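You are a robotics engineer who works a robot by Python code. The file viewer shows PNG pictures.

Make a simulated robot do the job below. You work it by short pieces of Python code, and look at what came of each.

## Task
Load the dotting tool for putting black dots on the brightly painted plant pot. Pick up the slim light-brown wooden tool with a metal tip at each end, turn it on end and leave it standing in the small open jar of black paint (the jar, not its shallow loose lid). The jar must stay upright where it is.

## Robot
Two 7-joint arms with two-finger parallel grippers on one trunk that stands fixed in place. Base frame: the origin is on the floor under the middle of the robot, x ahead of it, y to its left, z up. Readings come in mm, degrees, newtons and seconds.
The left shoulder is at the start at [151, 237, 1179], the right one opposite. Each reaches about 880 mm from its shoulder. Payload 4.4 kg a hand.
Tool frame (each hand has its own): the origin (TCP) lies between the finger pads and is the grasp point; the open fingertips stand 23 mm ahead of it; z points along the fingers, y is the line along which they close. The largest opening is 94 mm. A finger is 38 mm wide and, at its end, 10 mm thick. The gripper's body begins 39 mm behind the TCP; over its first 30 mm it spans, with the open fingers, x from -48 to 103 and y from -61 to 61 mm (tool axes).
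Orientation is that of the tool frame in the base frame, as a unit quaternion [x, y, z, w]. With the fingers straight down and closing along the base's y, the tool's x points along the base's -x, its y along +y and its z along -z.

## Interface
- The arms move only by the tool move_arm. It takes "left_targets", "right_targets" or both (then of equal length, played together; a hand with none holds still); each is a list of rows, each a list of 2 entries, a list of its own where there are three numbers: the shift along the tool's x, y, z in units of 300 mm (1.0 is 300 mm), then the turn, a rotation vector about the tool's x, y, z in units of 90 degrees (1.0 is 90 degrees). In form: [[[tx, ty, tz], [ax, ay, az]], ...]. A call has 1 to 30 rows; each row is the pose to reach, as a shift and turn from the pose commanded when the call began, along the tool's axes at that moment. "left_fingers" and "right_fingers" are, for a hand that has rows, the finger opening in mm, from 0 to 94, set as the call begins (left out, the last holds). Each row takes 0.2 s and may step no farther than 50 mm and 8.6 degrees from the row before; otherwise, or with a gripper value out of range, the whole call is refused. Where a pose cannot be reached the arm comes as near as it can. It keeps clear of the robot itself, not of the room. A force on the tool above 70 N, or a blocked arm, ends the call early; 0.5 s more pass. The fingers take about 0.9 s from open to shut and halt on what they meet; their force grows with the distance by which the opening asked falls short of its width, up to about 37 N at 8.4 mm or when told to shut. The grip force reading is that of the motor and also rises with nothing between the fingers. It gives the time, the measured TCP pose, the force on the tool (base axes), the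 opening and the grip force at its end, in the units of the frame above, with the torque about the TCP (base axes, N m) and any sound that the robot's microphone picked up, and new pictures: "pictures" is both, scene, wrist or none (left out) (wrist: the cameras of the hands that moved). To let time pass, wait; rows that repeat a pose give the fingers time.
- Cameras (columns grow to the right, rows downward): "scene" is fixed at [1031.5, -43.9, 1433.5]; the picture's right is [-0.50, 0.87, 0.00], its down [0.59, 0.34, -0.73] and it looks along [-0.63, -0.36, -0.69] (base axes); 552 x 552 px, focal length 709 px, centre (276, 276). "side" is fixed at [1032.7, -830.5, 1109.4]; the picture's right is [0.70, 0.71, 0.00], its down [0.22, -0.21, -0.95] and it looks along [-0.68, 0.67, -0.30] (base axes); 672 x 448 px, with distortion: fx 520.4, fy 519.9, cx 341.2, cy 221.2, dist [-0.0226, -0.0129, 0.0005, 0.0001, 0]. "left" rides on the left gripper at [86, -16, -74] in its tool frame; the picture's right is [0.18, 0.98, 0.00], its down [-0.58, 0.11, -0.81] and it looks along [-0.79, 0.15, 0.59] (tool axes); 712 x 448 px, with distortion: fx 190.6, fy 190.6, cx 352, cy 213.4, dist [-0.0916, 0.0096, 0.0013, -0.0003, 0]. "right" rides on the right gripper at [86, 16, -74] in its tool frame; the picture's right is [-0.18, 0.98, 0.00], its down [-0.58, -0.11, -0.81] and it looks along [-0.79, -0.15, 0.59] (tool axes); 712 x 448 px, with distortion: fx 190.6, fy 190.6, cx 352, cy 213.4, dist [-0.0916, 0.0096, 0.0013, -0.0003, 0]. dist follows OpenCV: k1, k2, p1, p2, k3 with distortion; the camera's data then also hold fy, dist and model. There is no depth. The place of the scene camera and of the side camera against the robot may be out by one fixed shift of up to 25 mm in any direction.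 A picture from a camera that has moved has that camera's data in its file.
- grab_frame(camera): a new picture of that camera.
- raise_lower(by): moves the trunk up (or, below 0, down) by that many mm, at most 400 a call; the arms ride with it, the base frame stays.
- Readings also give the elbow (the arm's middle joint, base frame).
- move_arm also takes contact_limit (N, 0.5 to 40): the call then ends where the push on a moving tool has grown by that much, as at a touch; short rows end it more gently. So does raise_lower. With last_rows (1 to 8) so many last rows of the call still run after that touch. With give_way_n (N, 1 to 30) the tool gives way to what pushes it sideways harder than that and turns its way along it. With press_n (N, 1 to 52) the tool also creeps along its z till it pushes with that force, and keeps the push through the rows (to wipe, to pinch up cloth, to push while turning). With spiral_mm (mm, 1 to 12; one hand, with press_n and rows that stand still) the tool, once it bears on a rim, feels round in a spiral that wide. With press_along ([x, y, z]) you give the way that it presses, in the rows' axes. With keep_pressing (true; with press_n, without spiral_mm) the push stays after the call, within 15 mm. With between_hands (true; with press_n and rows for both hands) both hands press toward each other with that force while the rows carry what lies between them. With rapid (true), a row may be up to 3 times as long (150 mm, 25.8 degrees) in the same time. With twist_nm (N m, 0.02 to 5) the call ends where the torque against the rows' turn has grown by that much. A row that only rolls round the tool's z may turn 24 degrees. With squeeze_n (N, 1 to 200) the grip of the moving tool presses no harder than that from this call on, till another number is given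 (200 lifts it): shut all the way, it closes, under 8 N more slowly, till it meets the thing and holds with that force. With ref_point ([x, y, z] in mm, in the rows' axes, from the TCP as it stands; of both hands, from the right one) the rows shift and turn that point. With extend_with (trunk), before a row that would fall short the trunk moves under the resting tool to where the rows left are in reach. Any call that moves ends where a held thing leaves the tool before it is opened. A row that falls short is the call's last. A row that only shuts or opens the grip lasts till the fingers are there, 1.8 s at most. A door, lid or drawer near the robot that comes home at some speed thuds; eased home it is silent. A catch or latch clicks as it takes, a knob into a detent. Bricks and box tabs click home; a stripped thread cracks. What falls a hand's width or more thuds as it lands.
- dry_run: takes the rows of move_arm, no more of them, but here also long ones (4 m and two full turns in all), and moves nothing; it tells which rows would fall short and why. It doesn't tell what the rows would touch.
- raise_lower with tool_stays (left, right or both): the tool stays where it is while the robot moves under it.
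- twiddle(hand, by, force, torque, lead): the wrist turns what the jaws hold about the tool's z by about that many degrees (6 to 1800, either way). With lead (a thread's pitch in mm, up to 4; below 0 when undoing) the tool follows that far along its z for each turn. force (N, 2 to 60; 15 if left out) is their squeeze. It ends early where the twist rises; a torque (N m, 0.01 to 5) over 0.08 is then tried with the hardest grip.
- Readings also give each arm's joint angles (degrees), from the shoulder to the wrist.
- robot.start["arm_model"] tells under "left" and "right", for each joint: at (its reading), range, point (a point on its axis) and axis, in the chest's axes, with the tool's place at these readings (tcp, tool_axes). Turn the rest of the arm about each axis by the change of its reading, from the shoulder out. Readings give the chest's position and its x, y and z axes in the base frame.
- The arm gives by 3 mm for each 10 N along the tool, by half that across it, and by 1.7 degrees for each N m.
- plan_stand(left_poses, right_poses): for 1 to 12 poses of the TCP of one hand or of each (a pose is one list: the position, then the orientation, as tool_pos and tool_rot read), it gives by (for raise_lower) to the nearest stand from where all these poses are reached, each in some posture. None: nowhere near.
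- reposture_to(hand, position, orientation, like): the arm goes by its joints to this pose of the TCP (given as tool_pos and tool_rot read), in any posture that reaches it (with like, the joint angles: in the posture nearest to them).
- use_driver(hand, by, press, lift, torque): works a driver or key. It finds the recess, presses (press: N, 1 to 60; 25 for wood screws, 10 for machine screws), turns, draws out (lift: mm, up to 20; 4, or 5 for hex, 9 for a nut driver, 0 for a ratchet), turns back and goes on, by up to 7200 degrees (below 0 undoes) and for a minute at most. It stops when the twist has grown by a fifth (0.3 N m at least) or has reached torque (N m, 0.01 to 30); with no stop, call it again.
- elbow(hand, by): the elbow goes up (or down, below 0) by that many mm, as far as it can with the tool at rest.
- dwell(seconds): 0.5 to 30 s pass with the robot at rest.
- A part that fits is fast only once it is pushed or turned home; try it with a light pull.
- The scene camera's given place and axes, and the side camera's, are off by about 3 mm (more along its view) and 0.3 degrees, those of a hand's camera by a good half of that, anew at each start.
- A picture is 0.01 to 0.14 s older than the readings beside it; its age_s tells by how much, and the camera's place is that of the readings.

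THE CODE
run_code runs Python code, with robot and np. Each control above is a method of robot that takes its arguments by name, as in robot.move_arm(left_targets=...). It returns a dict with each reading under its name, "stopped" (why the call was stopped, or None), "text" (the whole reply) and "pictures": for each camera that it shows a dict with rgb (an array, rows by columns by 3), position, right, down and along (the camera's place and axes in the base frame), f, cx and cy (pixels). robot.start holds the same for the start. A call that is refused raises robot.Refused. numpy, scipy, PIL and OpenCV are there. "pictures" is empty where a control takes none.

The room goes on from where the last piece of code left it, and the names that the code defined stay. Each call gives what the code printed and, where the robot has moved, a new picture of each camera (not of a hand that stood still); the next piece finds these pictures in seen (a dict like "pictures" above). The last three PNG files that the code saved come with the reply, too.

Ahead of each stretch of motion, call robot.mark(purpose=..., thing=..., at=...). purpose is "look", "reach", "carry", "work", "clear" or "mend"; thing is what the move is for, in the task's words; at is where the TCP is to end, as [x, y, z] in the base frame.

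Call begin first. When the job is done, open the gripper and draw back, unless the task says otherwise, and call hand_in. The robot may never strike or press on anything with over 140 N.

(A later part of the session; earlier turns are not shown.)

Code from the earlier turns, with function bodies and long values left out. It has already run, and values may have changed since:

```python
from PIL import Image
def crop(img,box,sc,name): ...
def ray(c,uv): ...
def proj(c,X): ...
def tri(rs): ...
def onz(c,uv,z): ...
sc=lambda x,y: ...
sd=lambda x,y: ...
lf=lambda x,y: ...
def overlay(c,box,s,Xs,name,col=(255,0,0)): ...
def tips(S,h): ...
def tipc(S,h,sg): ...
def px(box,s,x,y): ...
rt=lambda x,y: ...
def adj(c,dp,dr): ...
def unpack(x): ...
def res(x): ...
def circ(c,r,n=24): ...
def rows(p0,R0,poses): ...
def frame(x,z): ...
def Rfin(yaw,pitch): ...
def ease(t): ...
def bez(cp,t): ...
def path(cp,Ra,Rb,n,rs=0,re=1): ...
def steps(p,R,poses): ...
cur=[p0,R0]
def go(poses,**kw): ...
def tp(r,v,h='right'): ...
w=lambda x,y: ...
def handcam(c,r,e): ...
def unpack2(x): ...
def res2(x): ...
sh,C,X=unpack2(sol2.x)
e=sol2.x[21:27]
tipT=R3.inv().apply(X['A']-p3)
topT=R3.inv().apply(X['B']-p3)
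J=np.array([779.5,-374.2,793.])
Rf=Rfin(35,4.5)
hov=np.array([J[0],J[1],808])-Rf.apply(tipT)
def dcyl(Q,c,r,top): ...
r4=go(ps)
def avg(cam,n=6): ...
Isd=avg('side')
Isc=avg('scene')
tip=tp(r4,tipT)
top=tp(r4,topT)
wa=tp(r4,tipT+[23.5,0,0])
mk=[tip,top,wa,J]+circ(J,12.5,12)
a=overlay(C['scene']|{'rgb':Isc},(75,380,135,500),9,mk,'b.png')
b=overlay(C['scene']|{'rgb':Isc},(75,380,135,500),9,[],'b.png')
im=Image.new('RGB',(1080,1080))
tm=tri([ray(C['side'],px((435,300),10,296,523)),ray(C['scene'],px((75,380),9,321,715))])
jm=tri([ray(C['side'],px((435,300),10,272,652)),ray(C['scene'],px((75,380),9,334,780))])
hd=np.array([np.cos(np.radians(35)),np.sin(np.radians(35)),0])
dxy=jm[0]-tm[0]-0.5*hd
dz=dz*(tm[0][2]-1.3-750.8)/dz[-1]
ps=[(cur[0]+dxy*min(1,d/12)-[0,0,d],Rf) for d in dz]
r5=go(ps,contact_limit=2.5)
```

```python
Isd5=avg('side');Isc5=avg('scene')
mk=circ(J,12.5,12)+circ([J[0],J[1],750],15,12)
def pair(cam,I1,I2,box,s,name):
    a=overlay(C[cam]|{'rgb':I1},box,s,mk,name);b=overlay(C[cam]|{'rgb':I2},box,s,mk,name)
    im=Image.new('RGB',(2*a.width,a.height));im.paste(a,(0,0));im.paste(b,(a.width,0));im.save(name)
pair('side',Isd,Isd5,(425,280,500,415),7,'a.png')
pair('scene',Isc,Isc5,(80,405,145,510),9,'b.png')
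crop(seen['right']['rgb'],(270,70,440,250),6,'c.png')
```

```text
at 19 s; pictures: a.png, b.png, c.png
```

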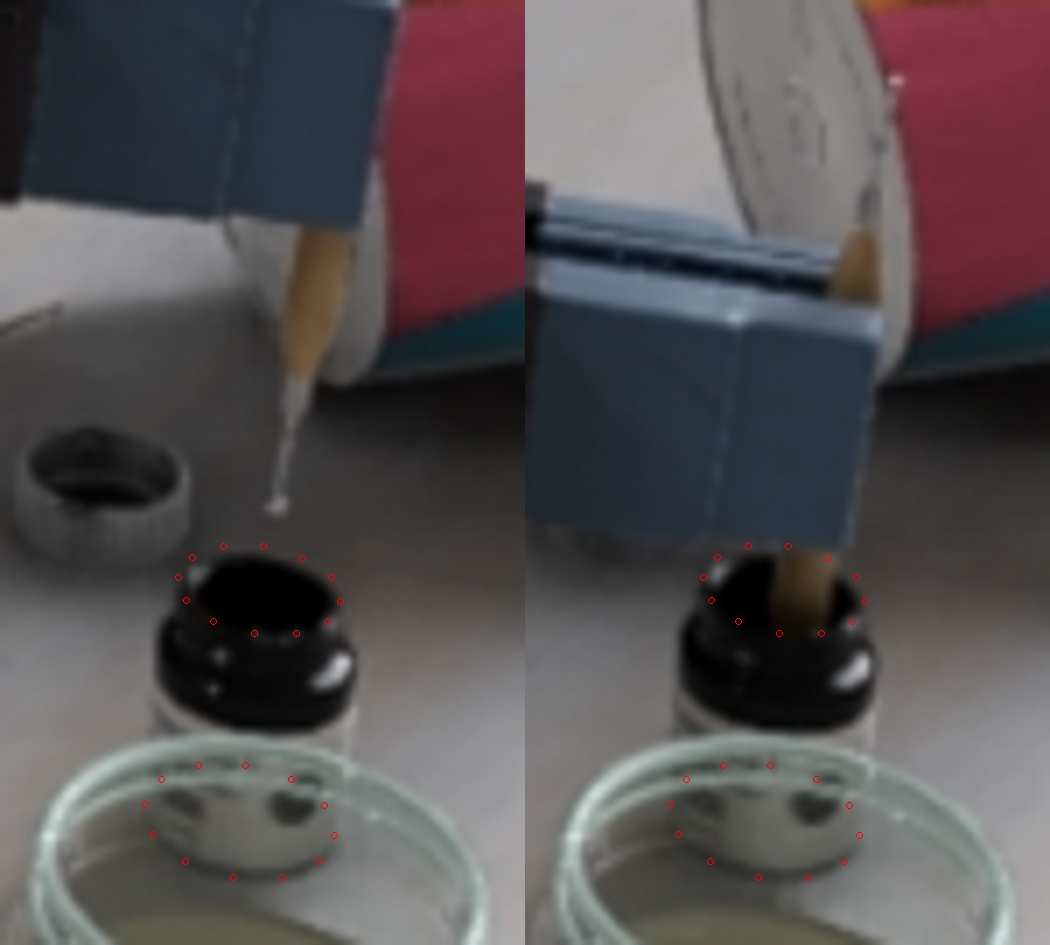

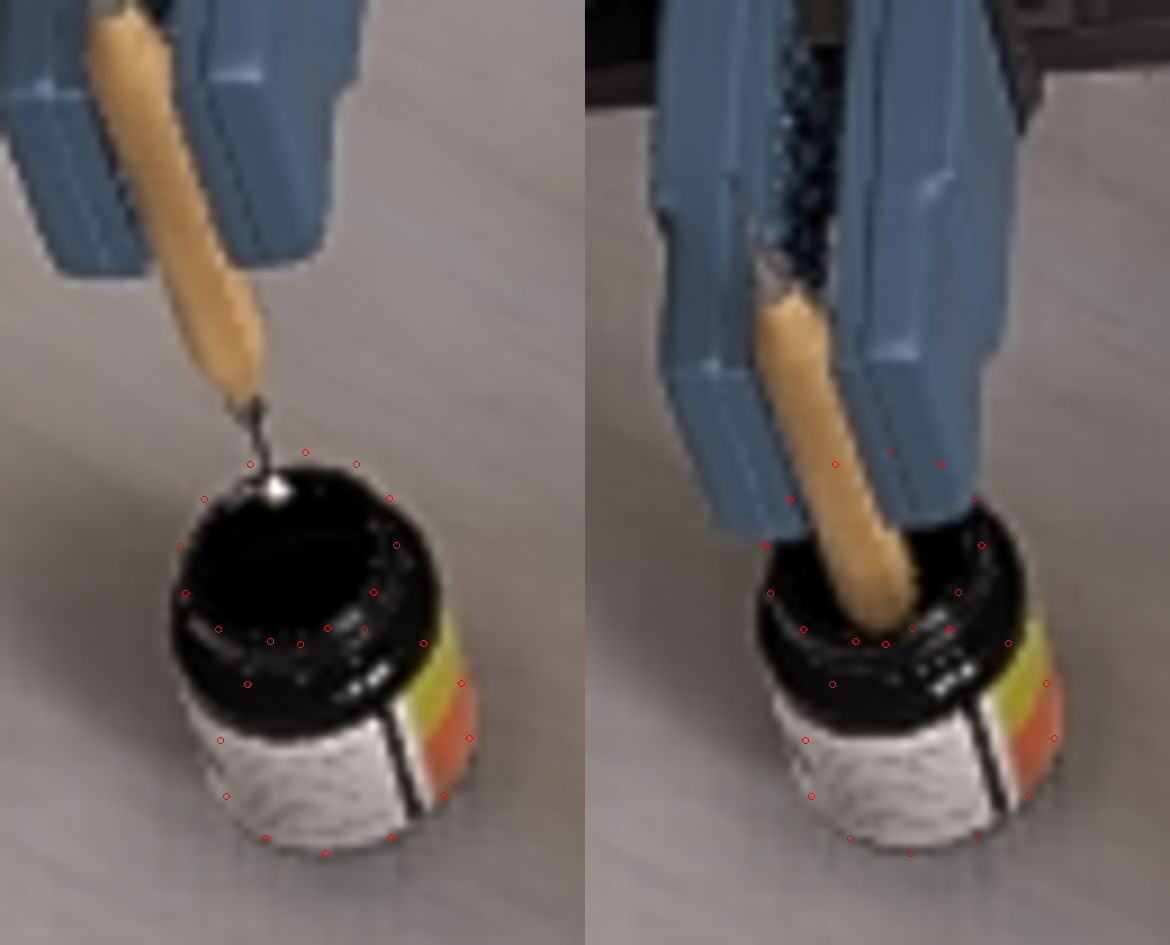

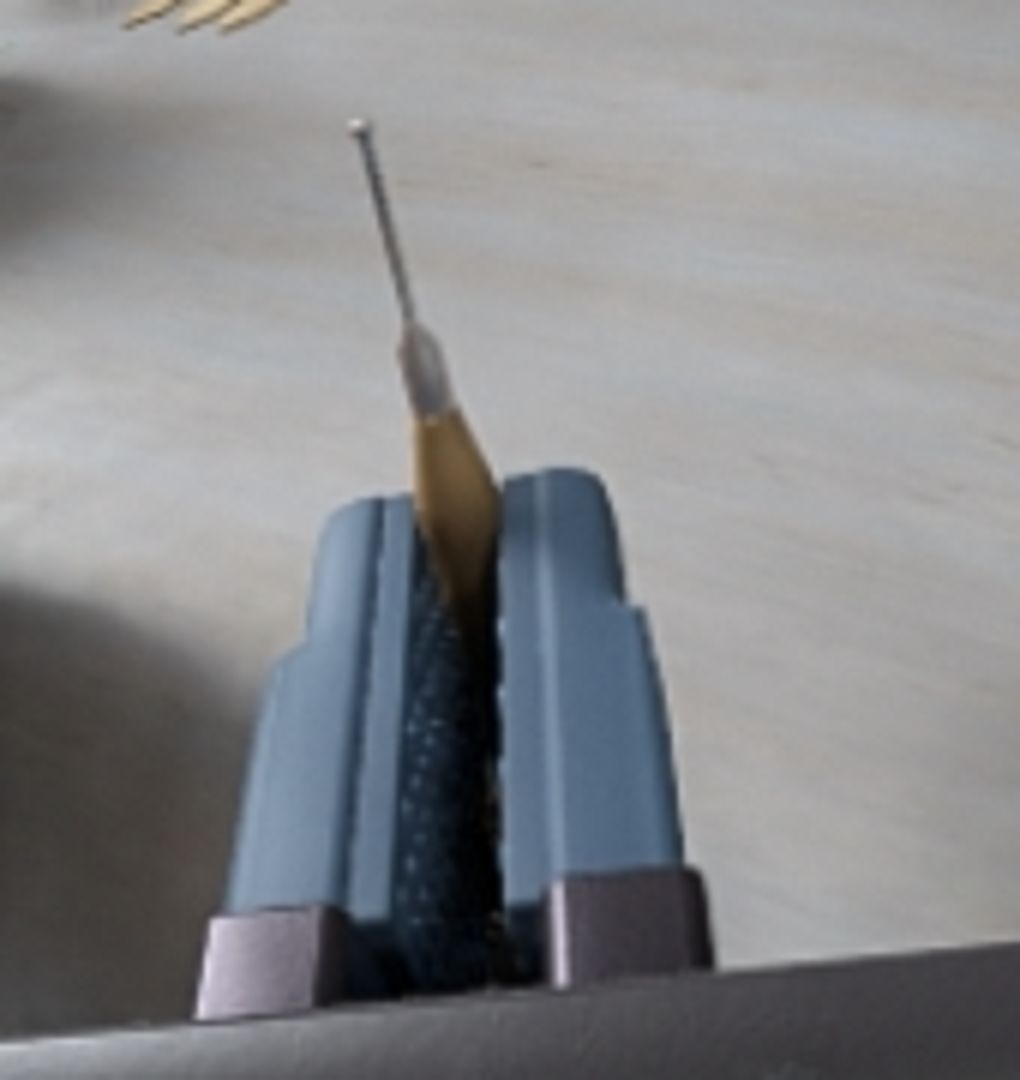

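```python
end=cur[0]-95*hd+[0,0,70]
robot.mark(purpose='clear',thing='dotting tool standing in the jar of black paint',at=[float(v) for v in end])
r6=go([(cur[0],cur[1])],right_fingers=45)
```

```text
stopped: None
t: 19.7
right_tool_pos: [767.8, -382.4, 829.2]
right_tool_rot: [0.698, 0.224, 0.648, -0.206]
right_contact_force: [0.4, 0.0, 0.9]
right_mean force: [0.14, -0.03, 0.07]
right_wrist_torque: [0.0, -0.02, -0.02]
right_finger_gap: 44.8
right_gripper_force: 0.1
right_joint angles: [35.6, 31.3, 7.4, 66.6, 110.3, -43.1, 95.0]
right_elbow: [298.0, -414.6, 866.7]
right joints allow a turn about the tool's z of: [100.0, -270.0]
trunk travel left (down, up): [-175.0, 213.0]
chest position: [105.7, 1.7, 1166.5]
chest axes: [[0.9575, 0.0, -0.2885], [0.0, 1.0, 0.0], [0.2885, 0.0, 0.9575]]
aim [ 767.8 -382.4  829.2] rot err [0. 0. 0.]
at 20 s; pictures: scene, right, side
```

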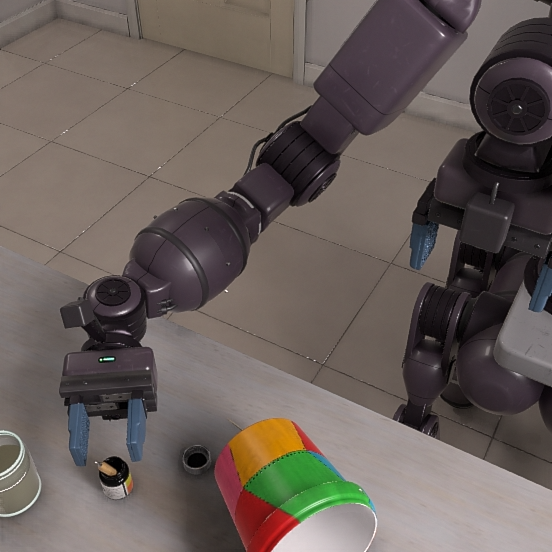

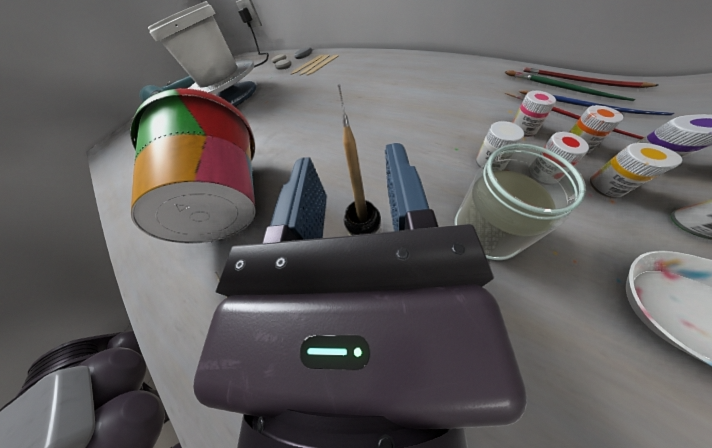

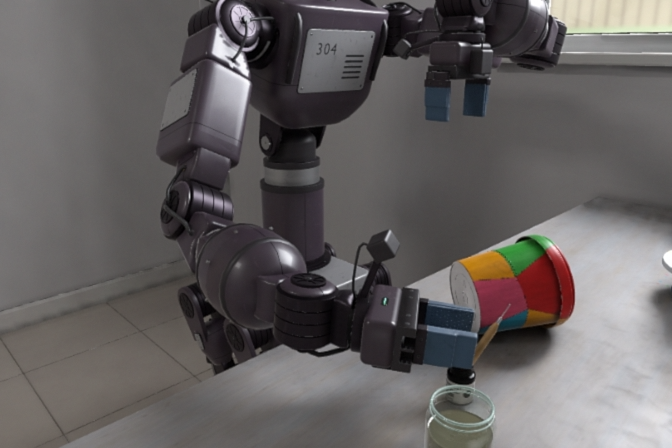

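```python
Isd6=avg('side');Isc6=avg('scene')
ps=path([cur[0],cur[0]-65*hd+[0,0,15],end],cur[1],cur[1],8)
d=robot.dry_run(right_targets=rows(cur[0],cur[1],ps));print(d['text'])
if 'every row' in d['text']:
    r7=go(ps)
    Isd7=avg('side');Isc7=avg('scene')
    pair('side',Isd6,Isd7,(435,290,525,415),7,'a.png')
    pair('scene',Isc6,Isc7,(70,430,145,510),8,'b.png')
    f7=robot.grab_frame(camera='right')['pictures']['right']
    crop(f7['rgb'],(270,70,440,250),6,'c.png')
```

```text
every row is in reach
stopped: None
t: 21.6
right_tool_pos: [689.7, -436.8, 899.4]
right_tool_rot: [0.699, 0.223, 0.647, -0.205]
right_contact_force: [-0.2, -0.3, 0.4]
right_wrist_torque: [0.01, -0.01, -0.01]
right_finger_gap: 44.8
right_gripper_force: 0.1
right_joint angles: [22.8, 40.3, 11.7, 86.2, 110.6, -42.5, 108.9]
right_elbow: [212.1, -480.8, 881.8]
right joints allow a turn about the tool's z of: [90.0, -280.0]
trunk travel left (down, up): [-175.0, 213.0]
chest position: [105.7, 1.7, 1166.5]
chest axes: [[0.9575, 0.0, -0.2885], [0.0, 1.0, 0.0], [0.2885, 0.0, 0.9575]]
aim [ 690.  -436.9  899.2] rot err [-0.2 -0.2  0.1]
at 22 s; pictures: scene, right, side, a.png, b.png, c.png
```

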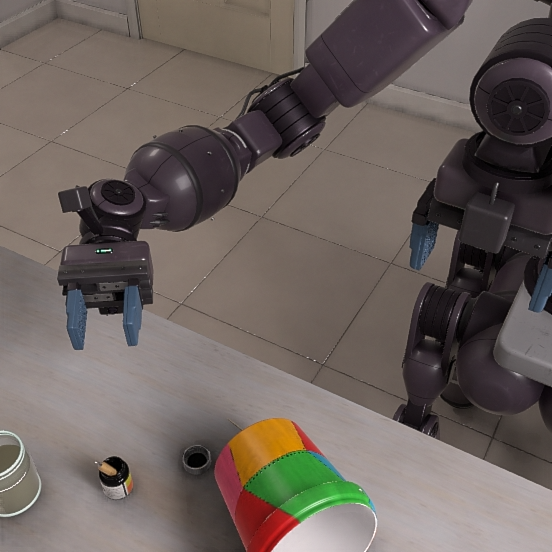

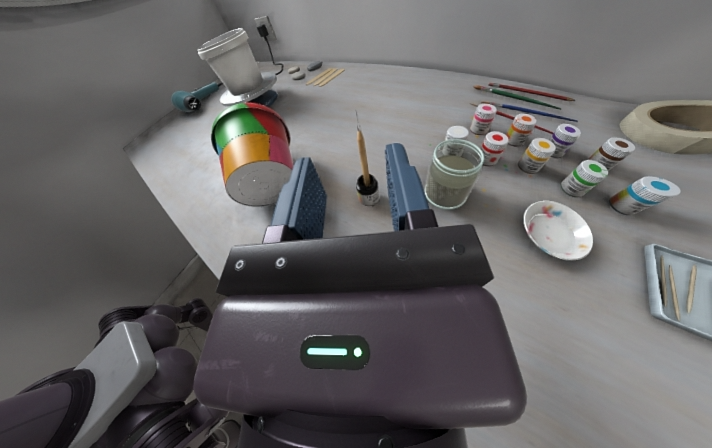

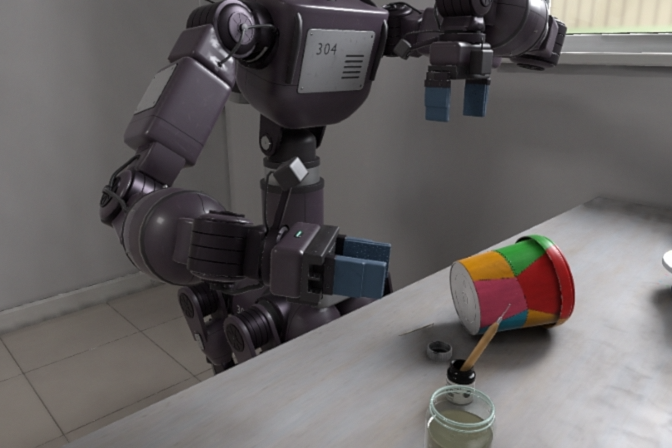

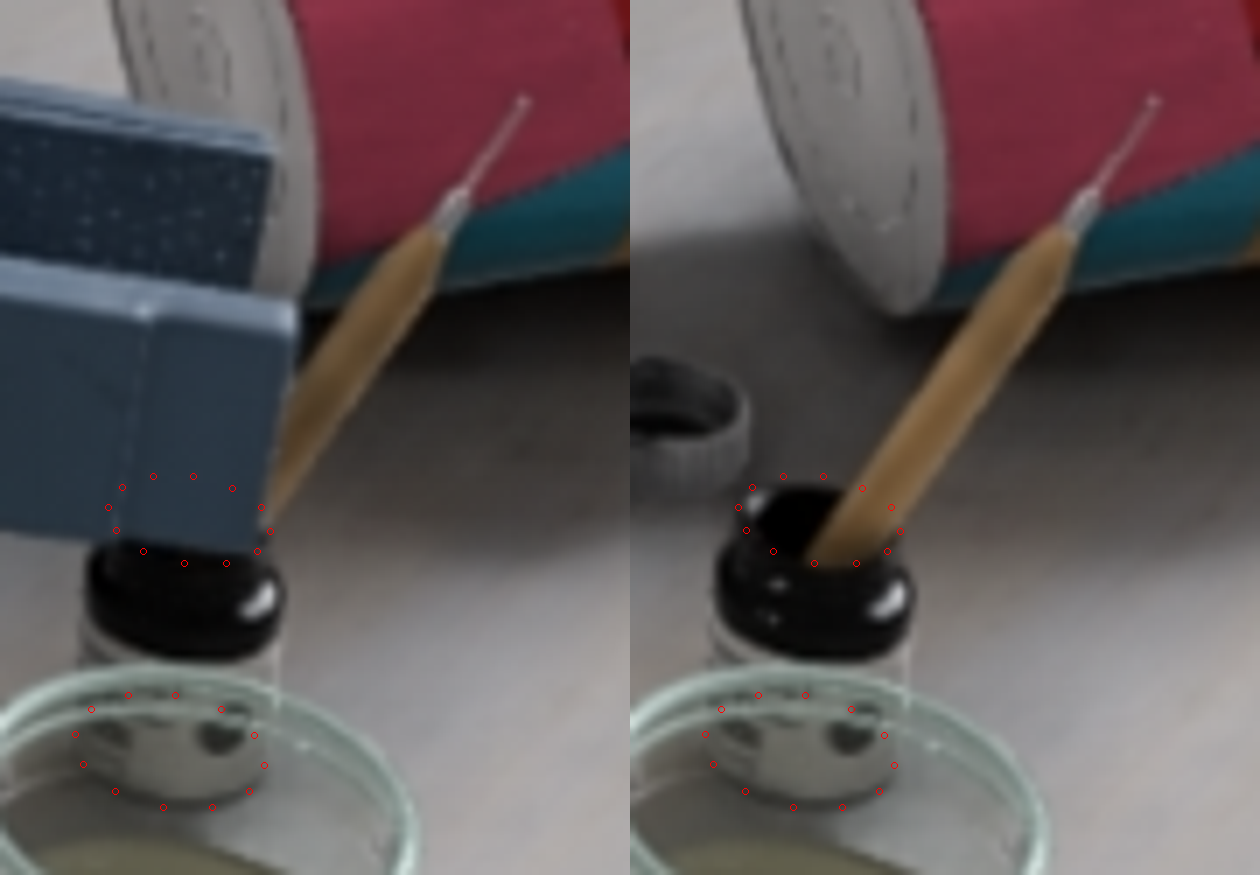

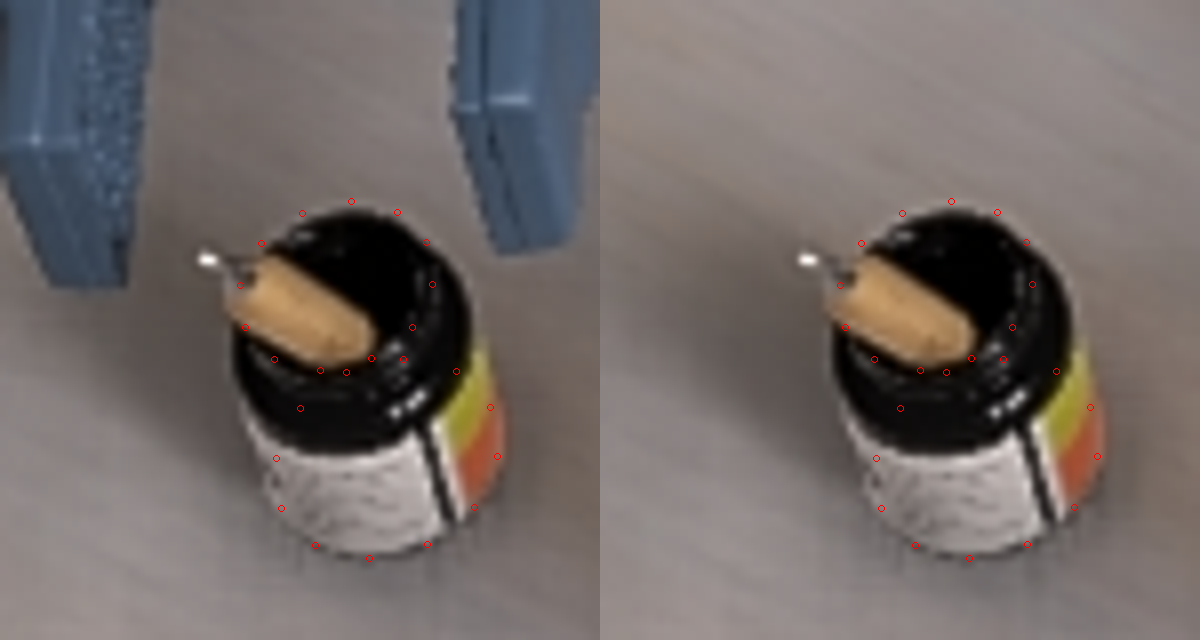

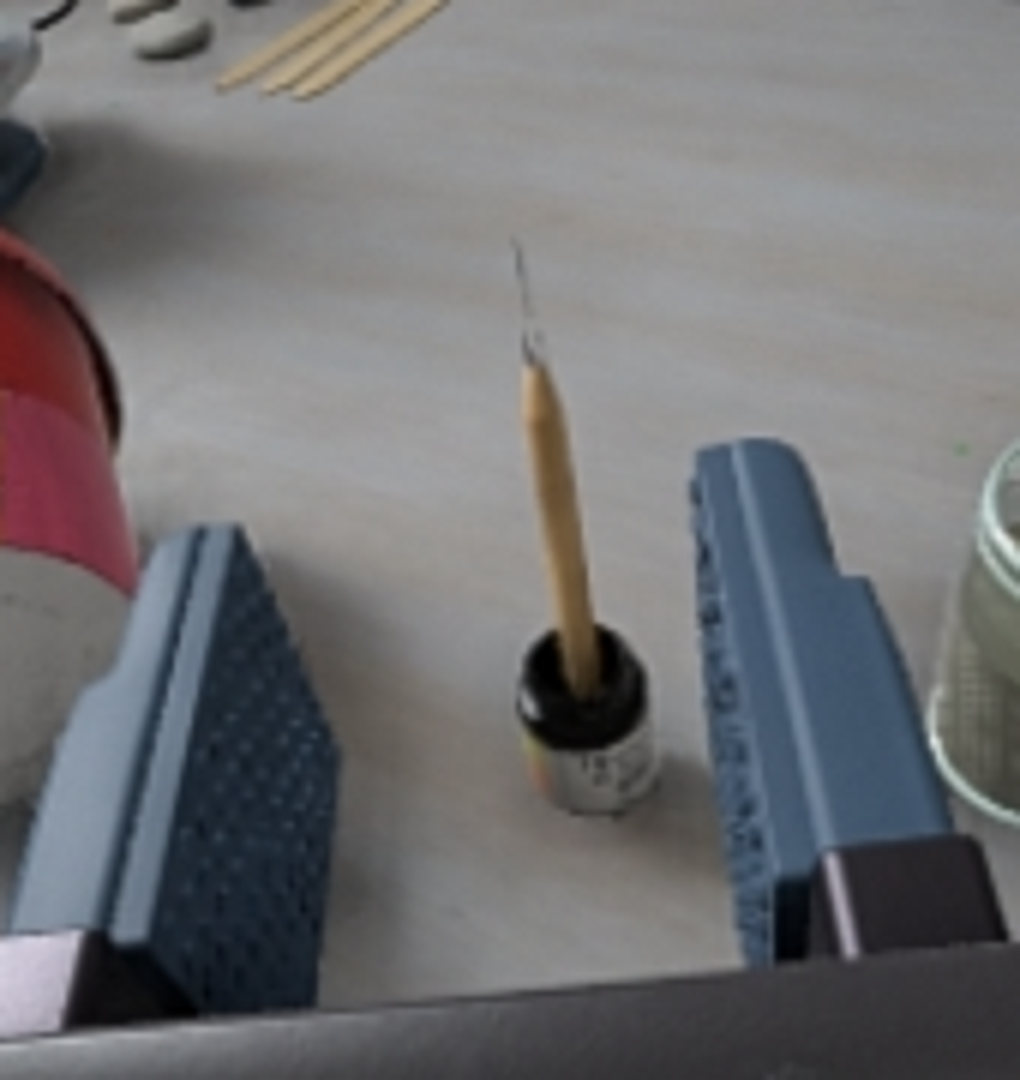

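```python
c7=handcam(f7,r7,e)
tB=tri([ray(C['side'],px((435,290),7,1153-630,101)),ray(C['scene'],px((70,430),8,207,260))])
wB=tri([ray(C['side'],px((435,290),7,1066-630,230)),ray(C['scene'],px((70,430),8,245,279))])
ax=tB[0]-wB[0];ax/=np.linalg.norm(ax)
print(tB,wB,'lean',np.degrees(np.arccos(ax[2])),'lower tip',tB[0]-127.5*ax,'jar',J)
print(proj(c7,[tB[0],wB[0]]),w(515,240+120),w(535,364+120))
```

```text
(array([ 815. , -348.7,  869.4]), [0.4, 0.4]) (array([ 806.3, -355.3,  847.2]), [0.0, 0.0]) lean 26.23558784196866 lower tip [ 770.1 -382.8  755. ] jar [ 779.5 -374.2  793. ]
[[355.3 110.8]
 [358.8 131.8]] (355.3333333333333, 109.5) (358.6666666666667, 130.16666666666669)
at 22 s; pictures: none, as the robot has not moved
```

Request:
hand_in()

```text
Handed in.
```

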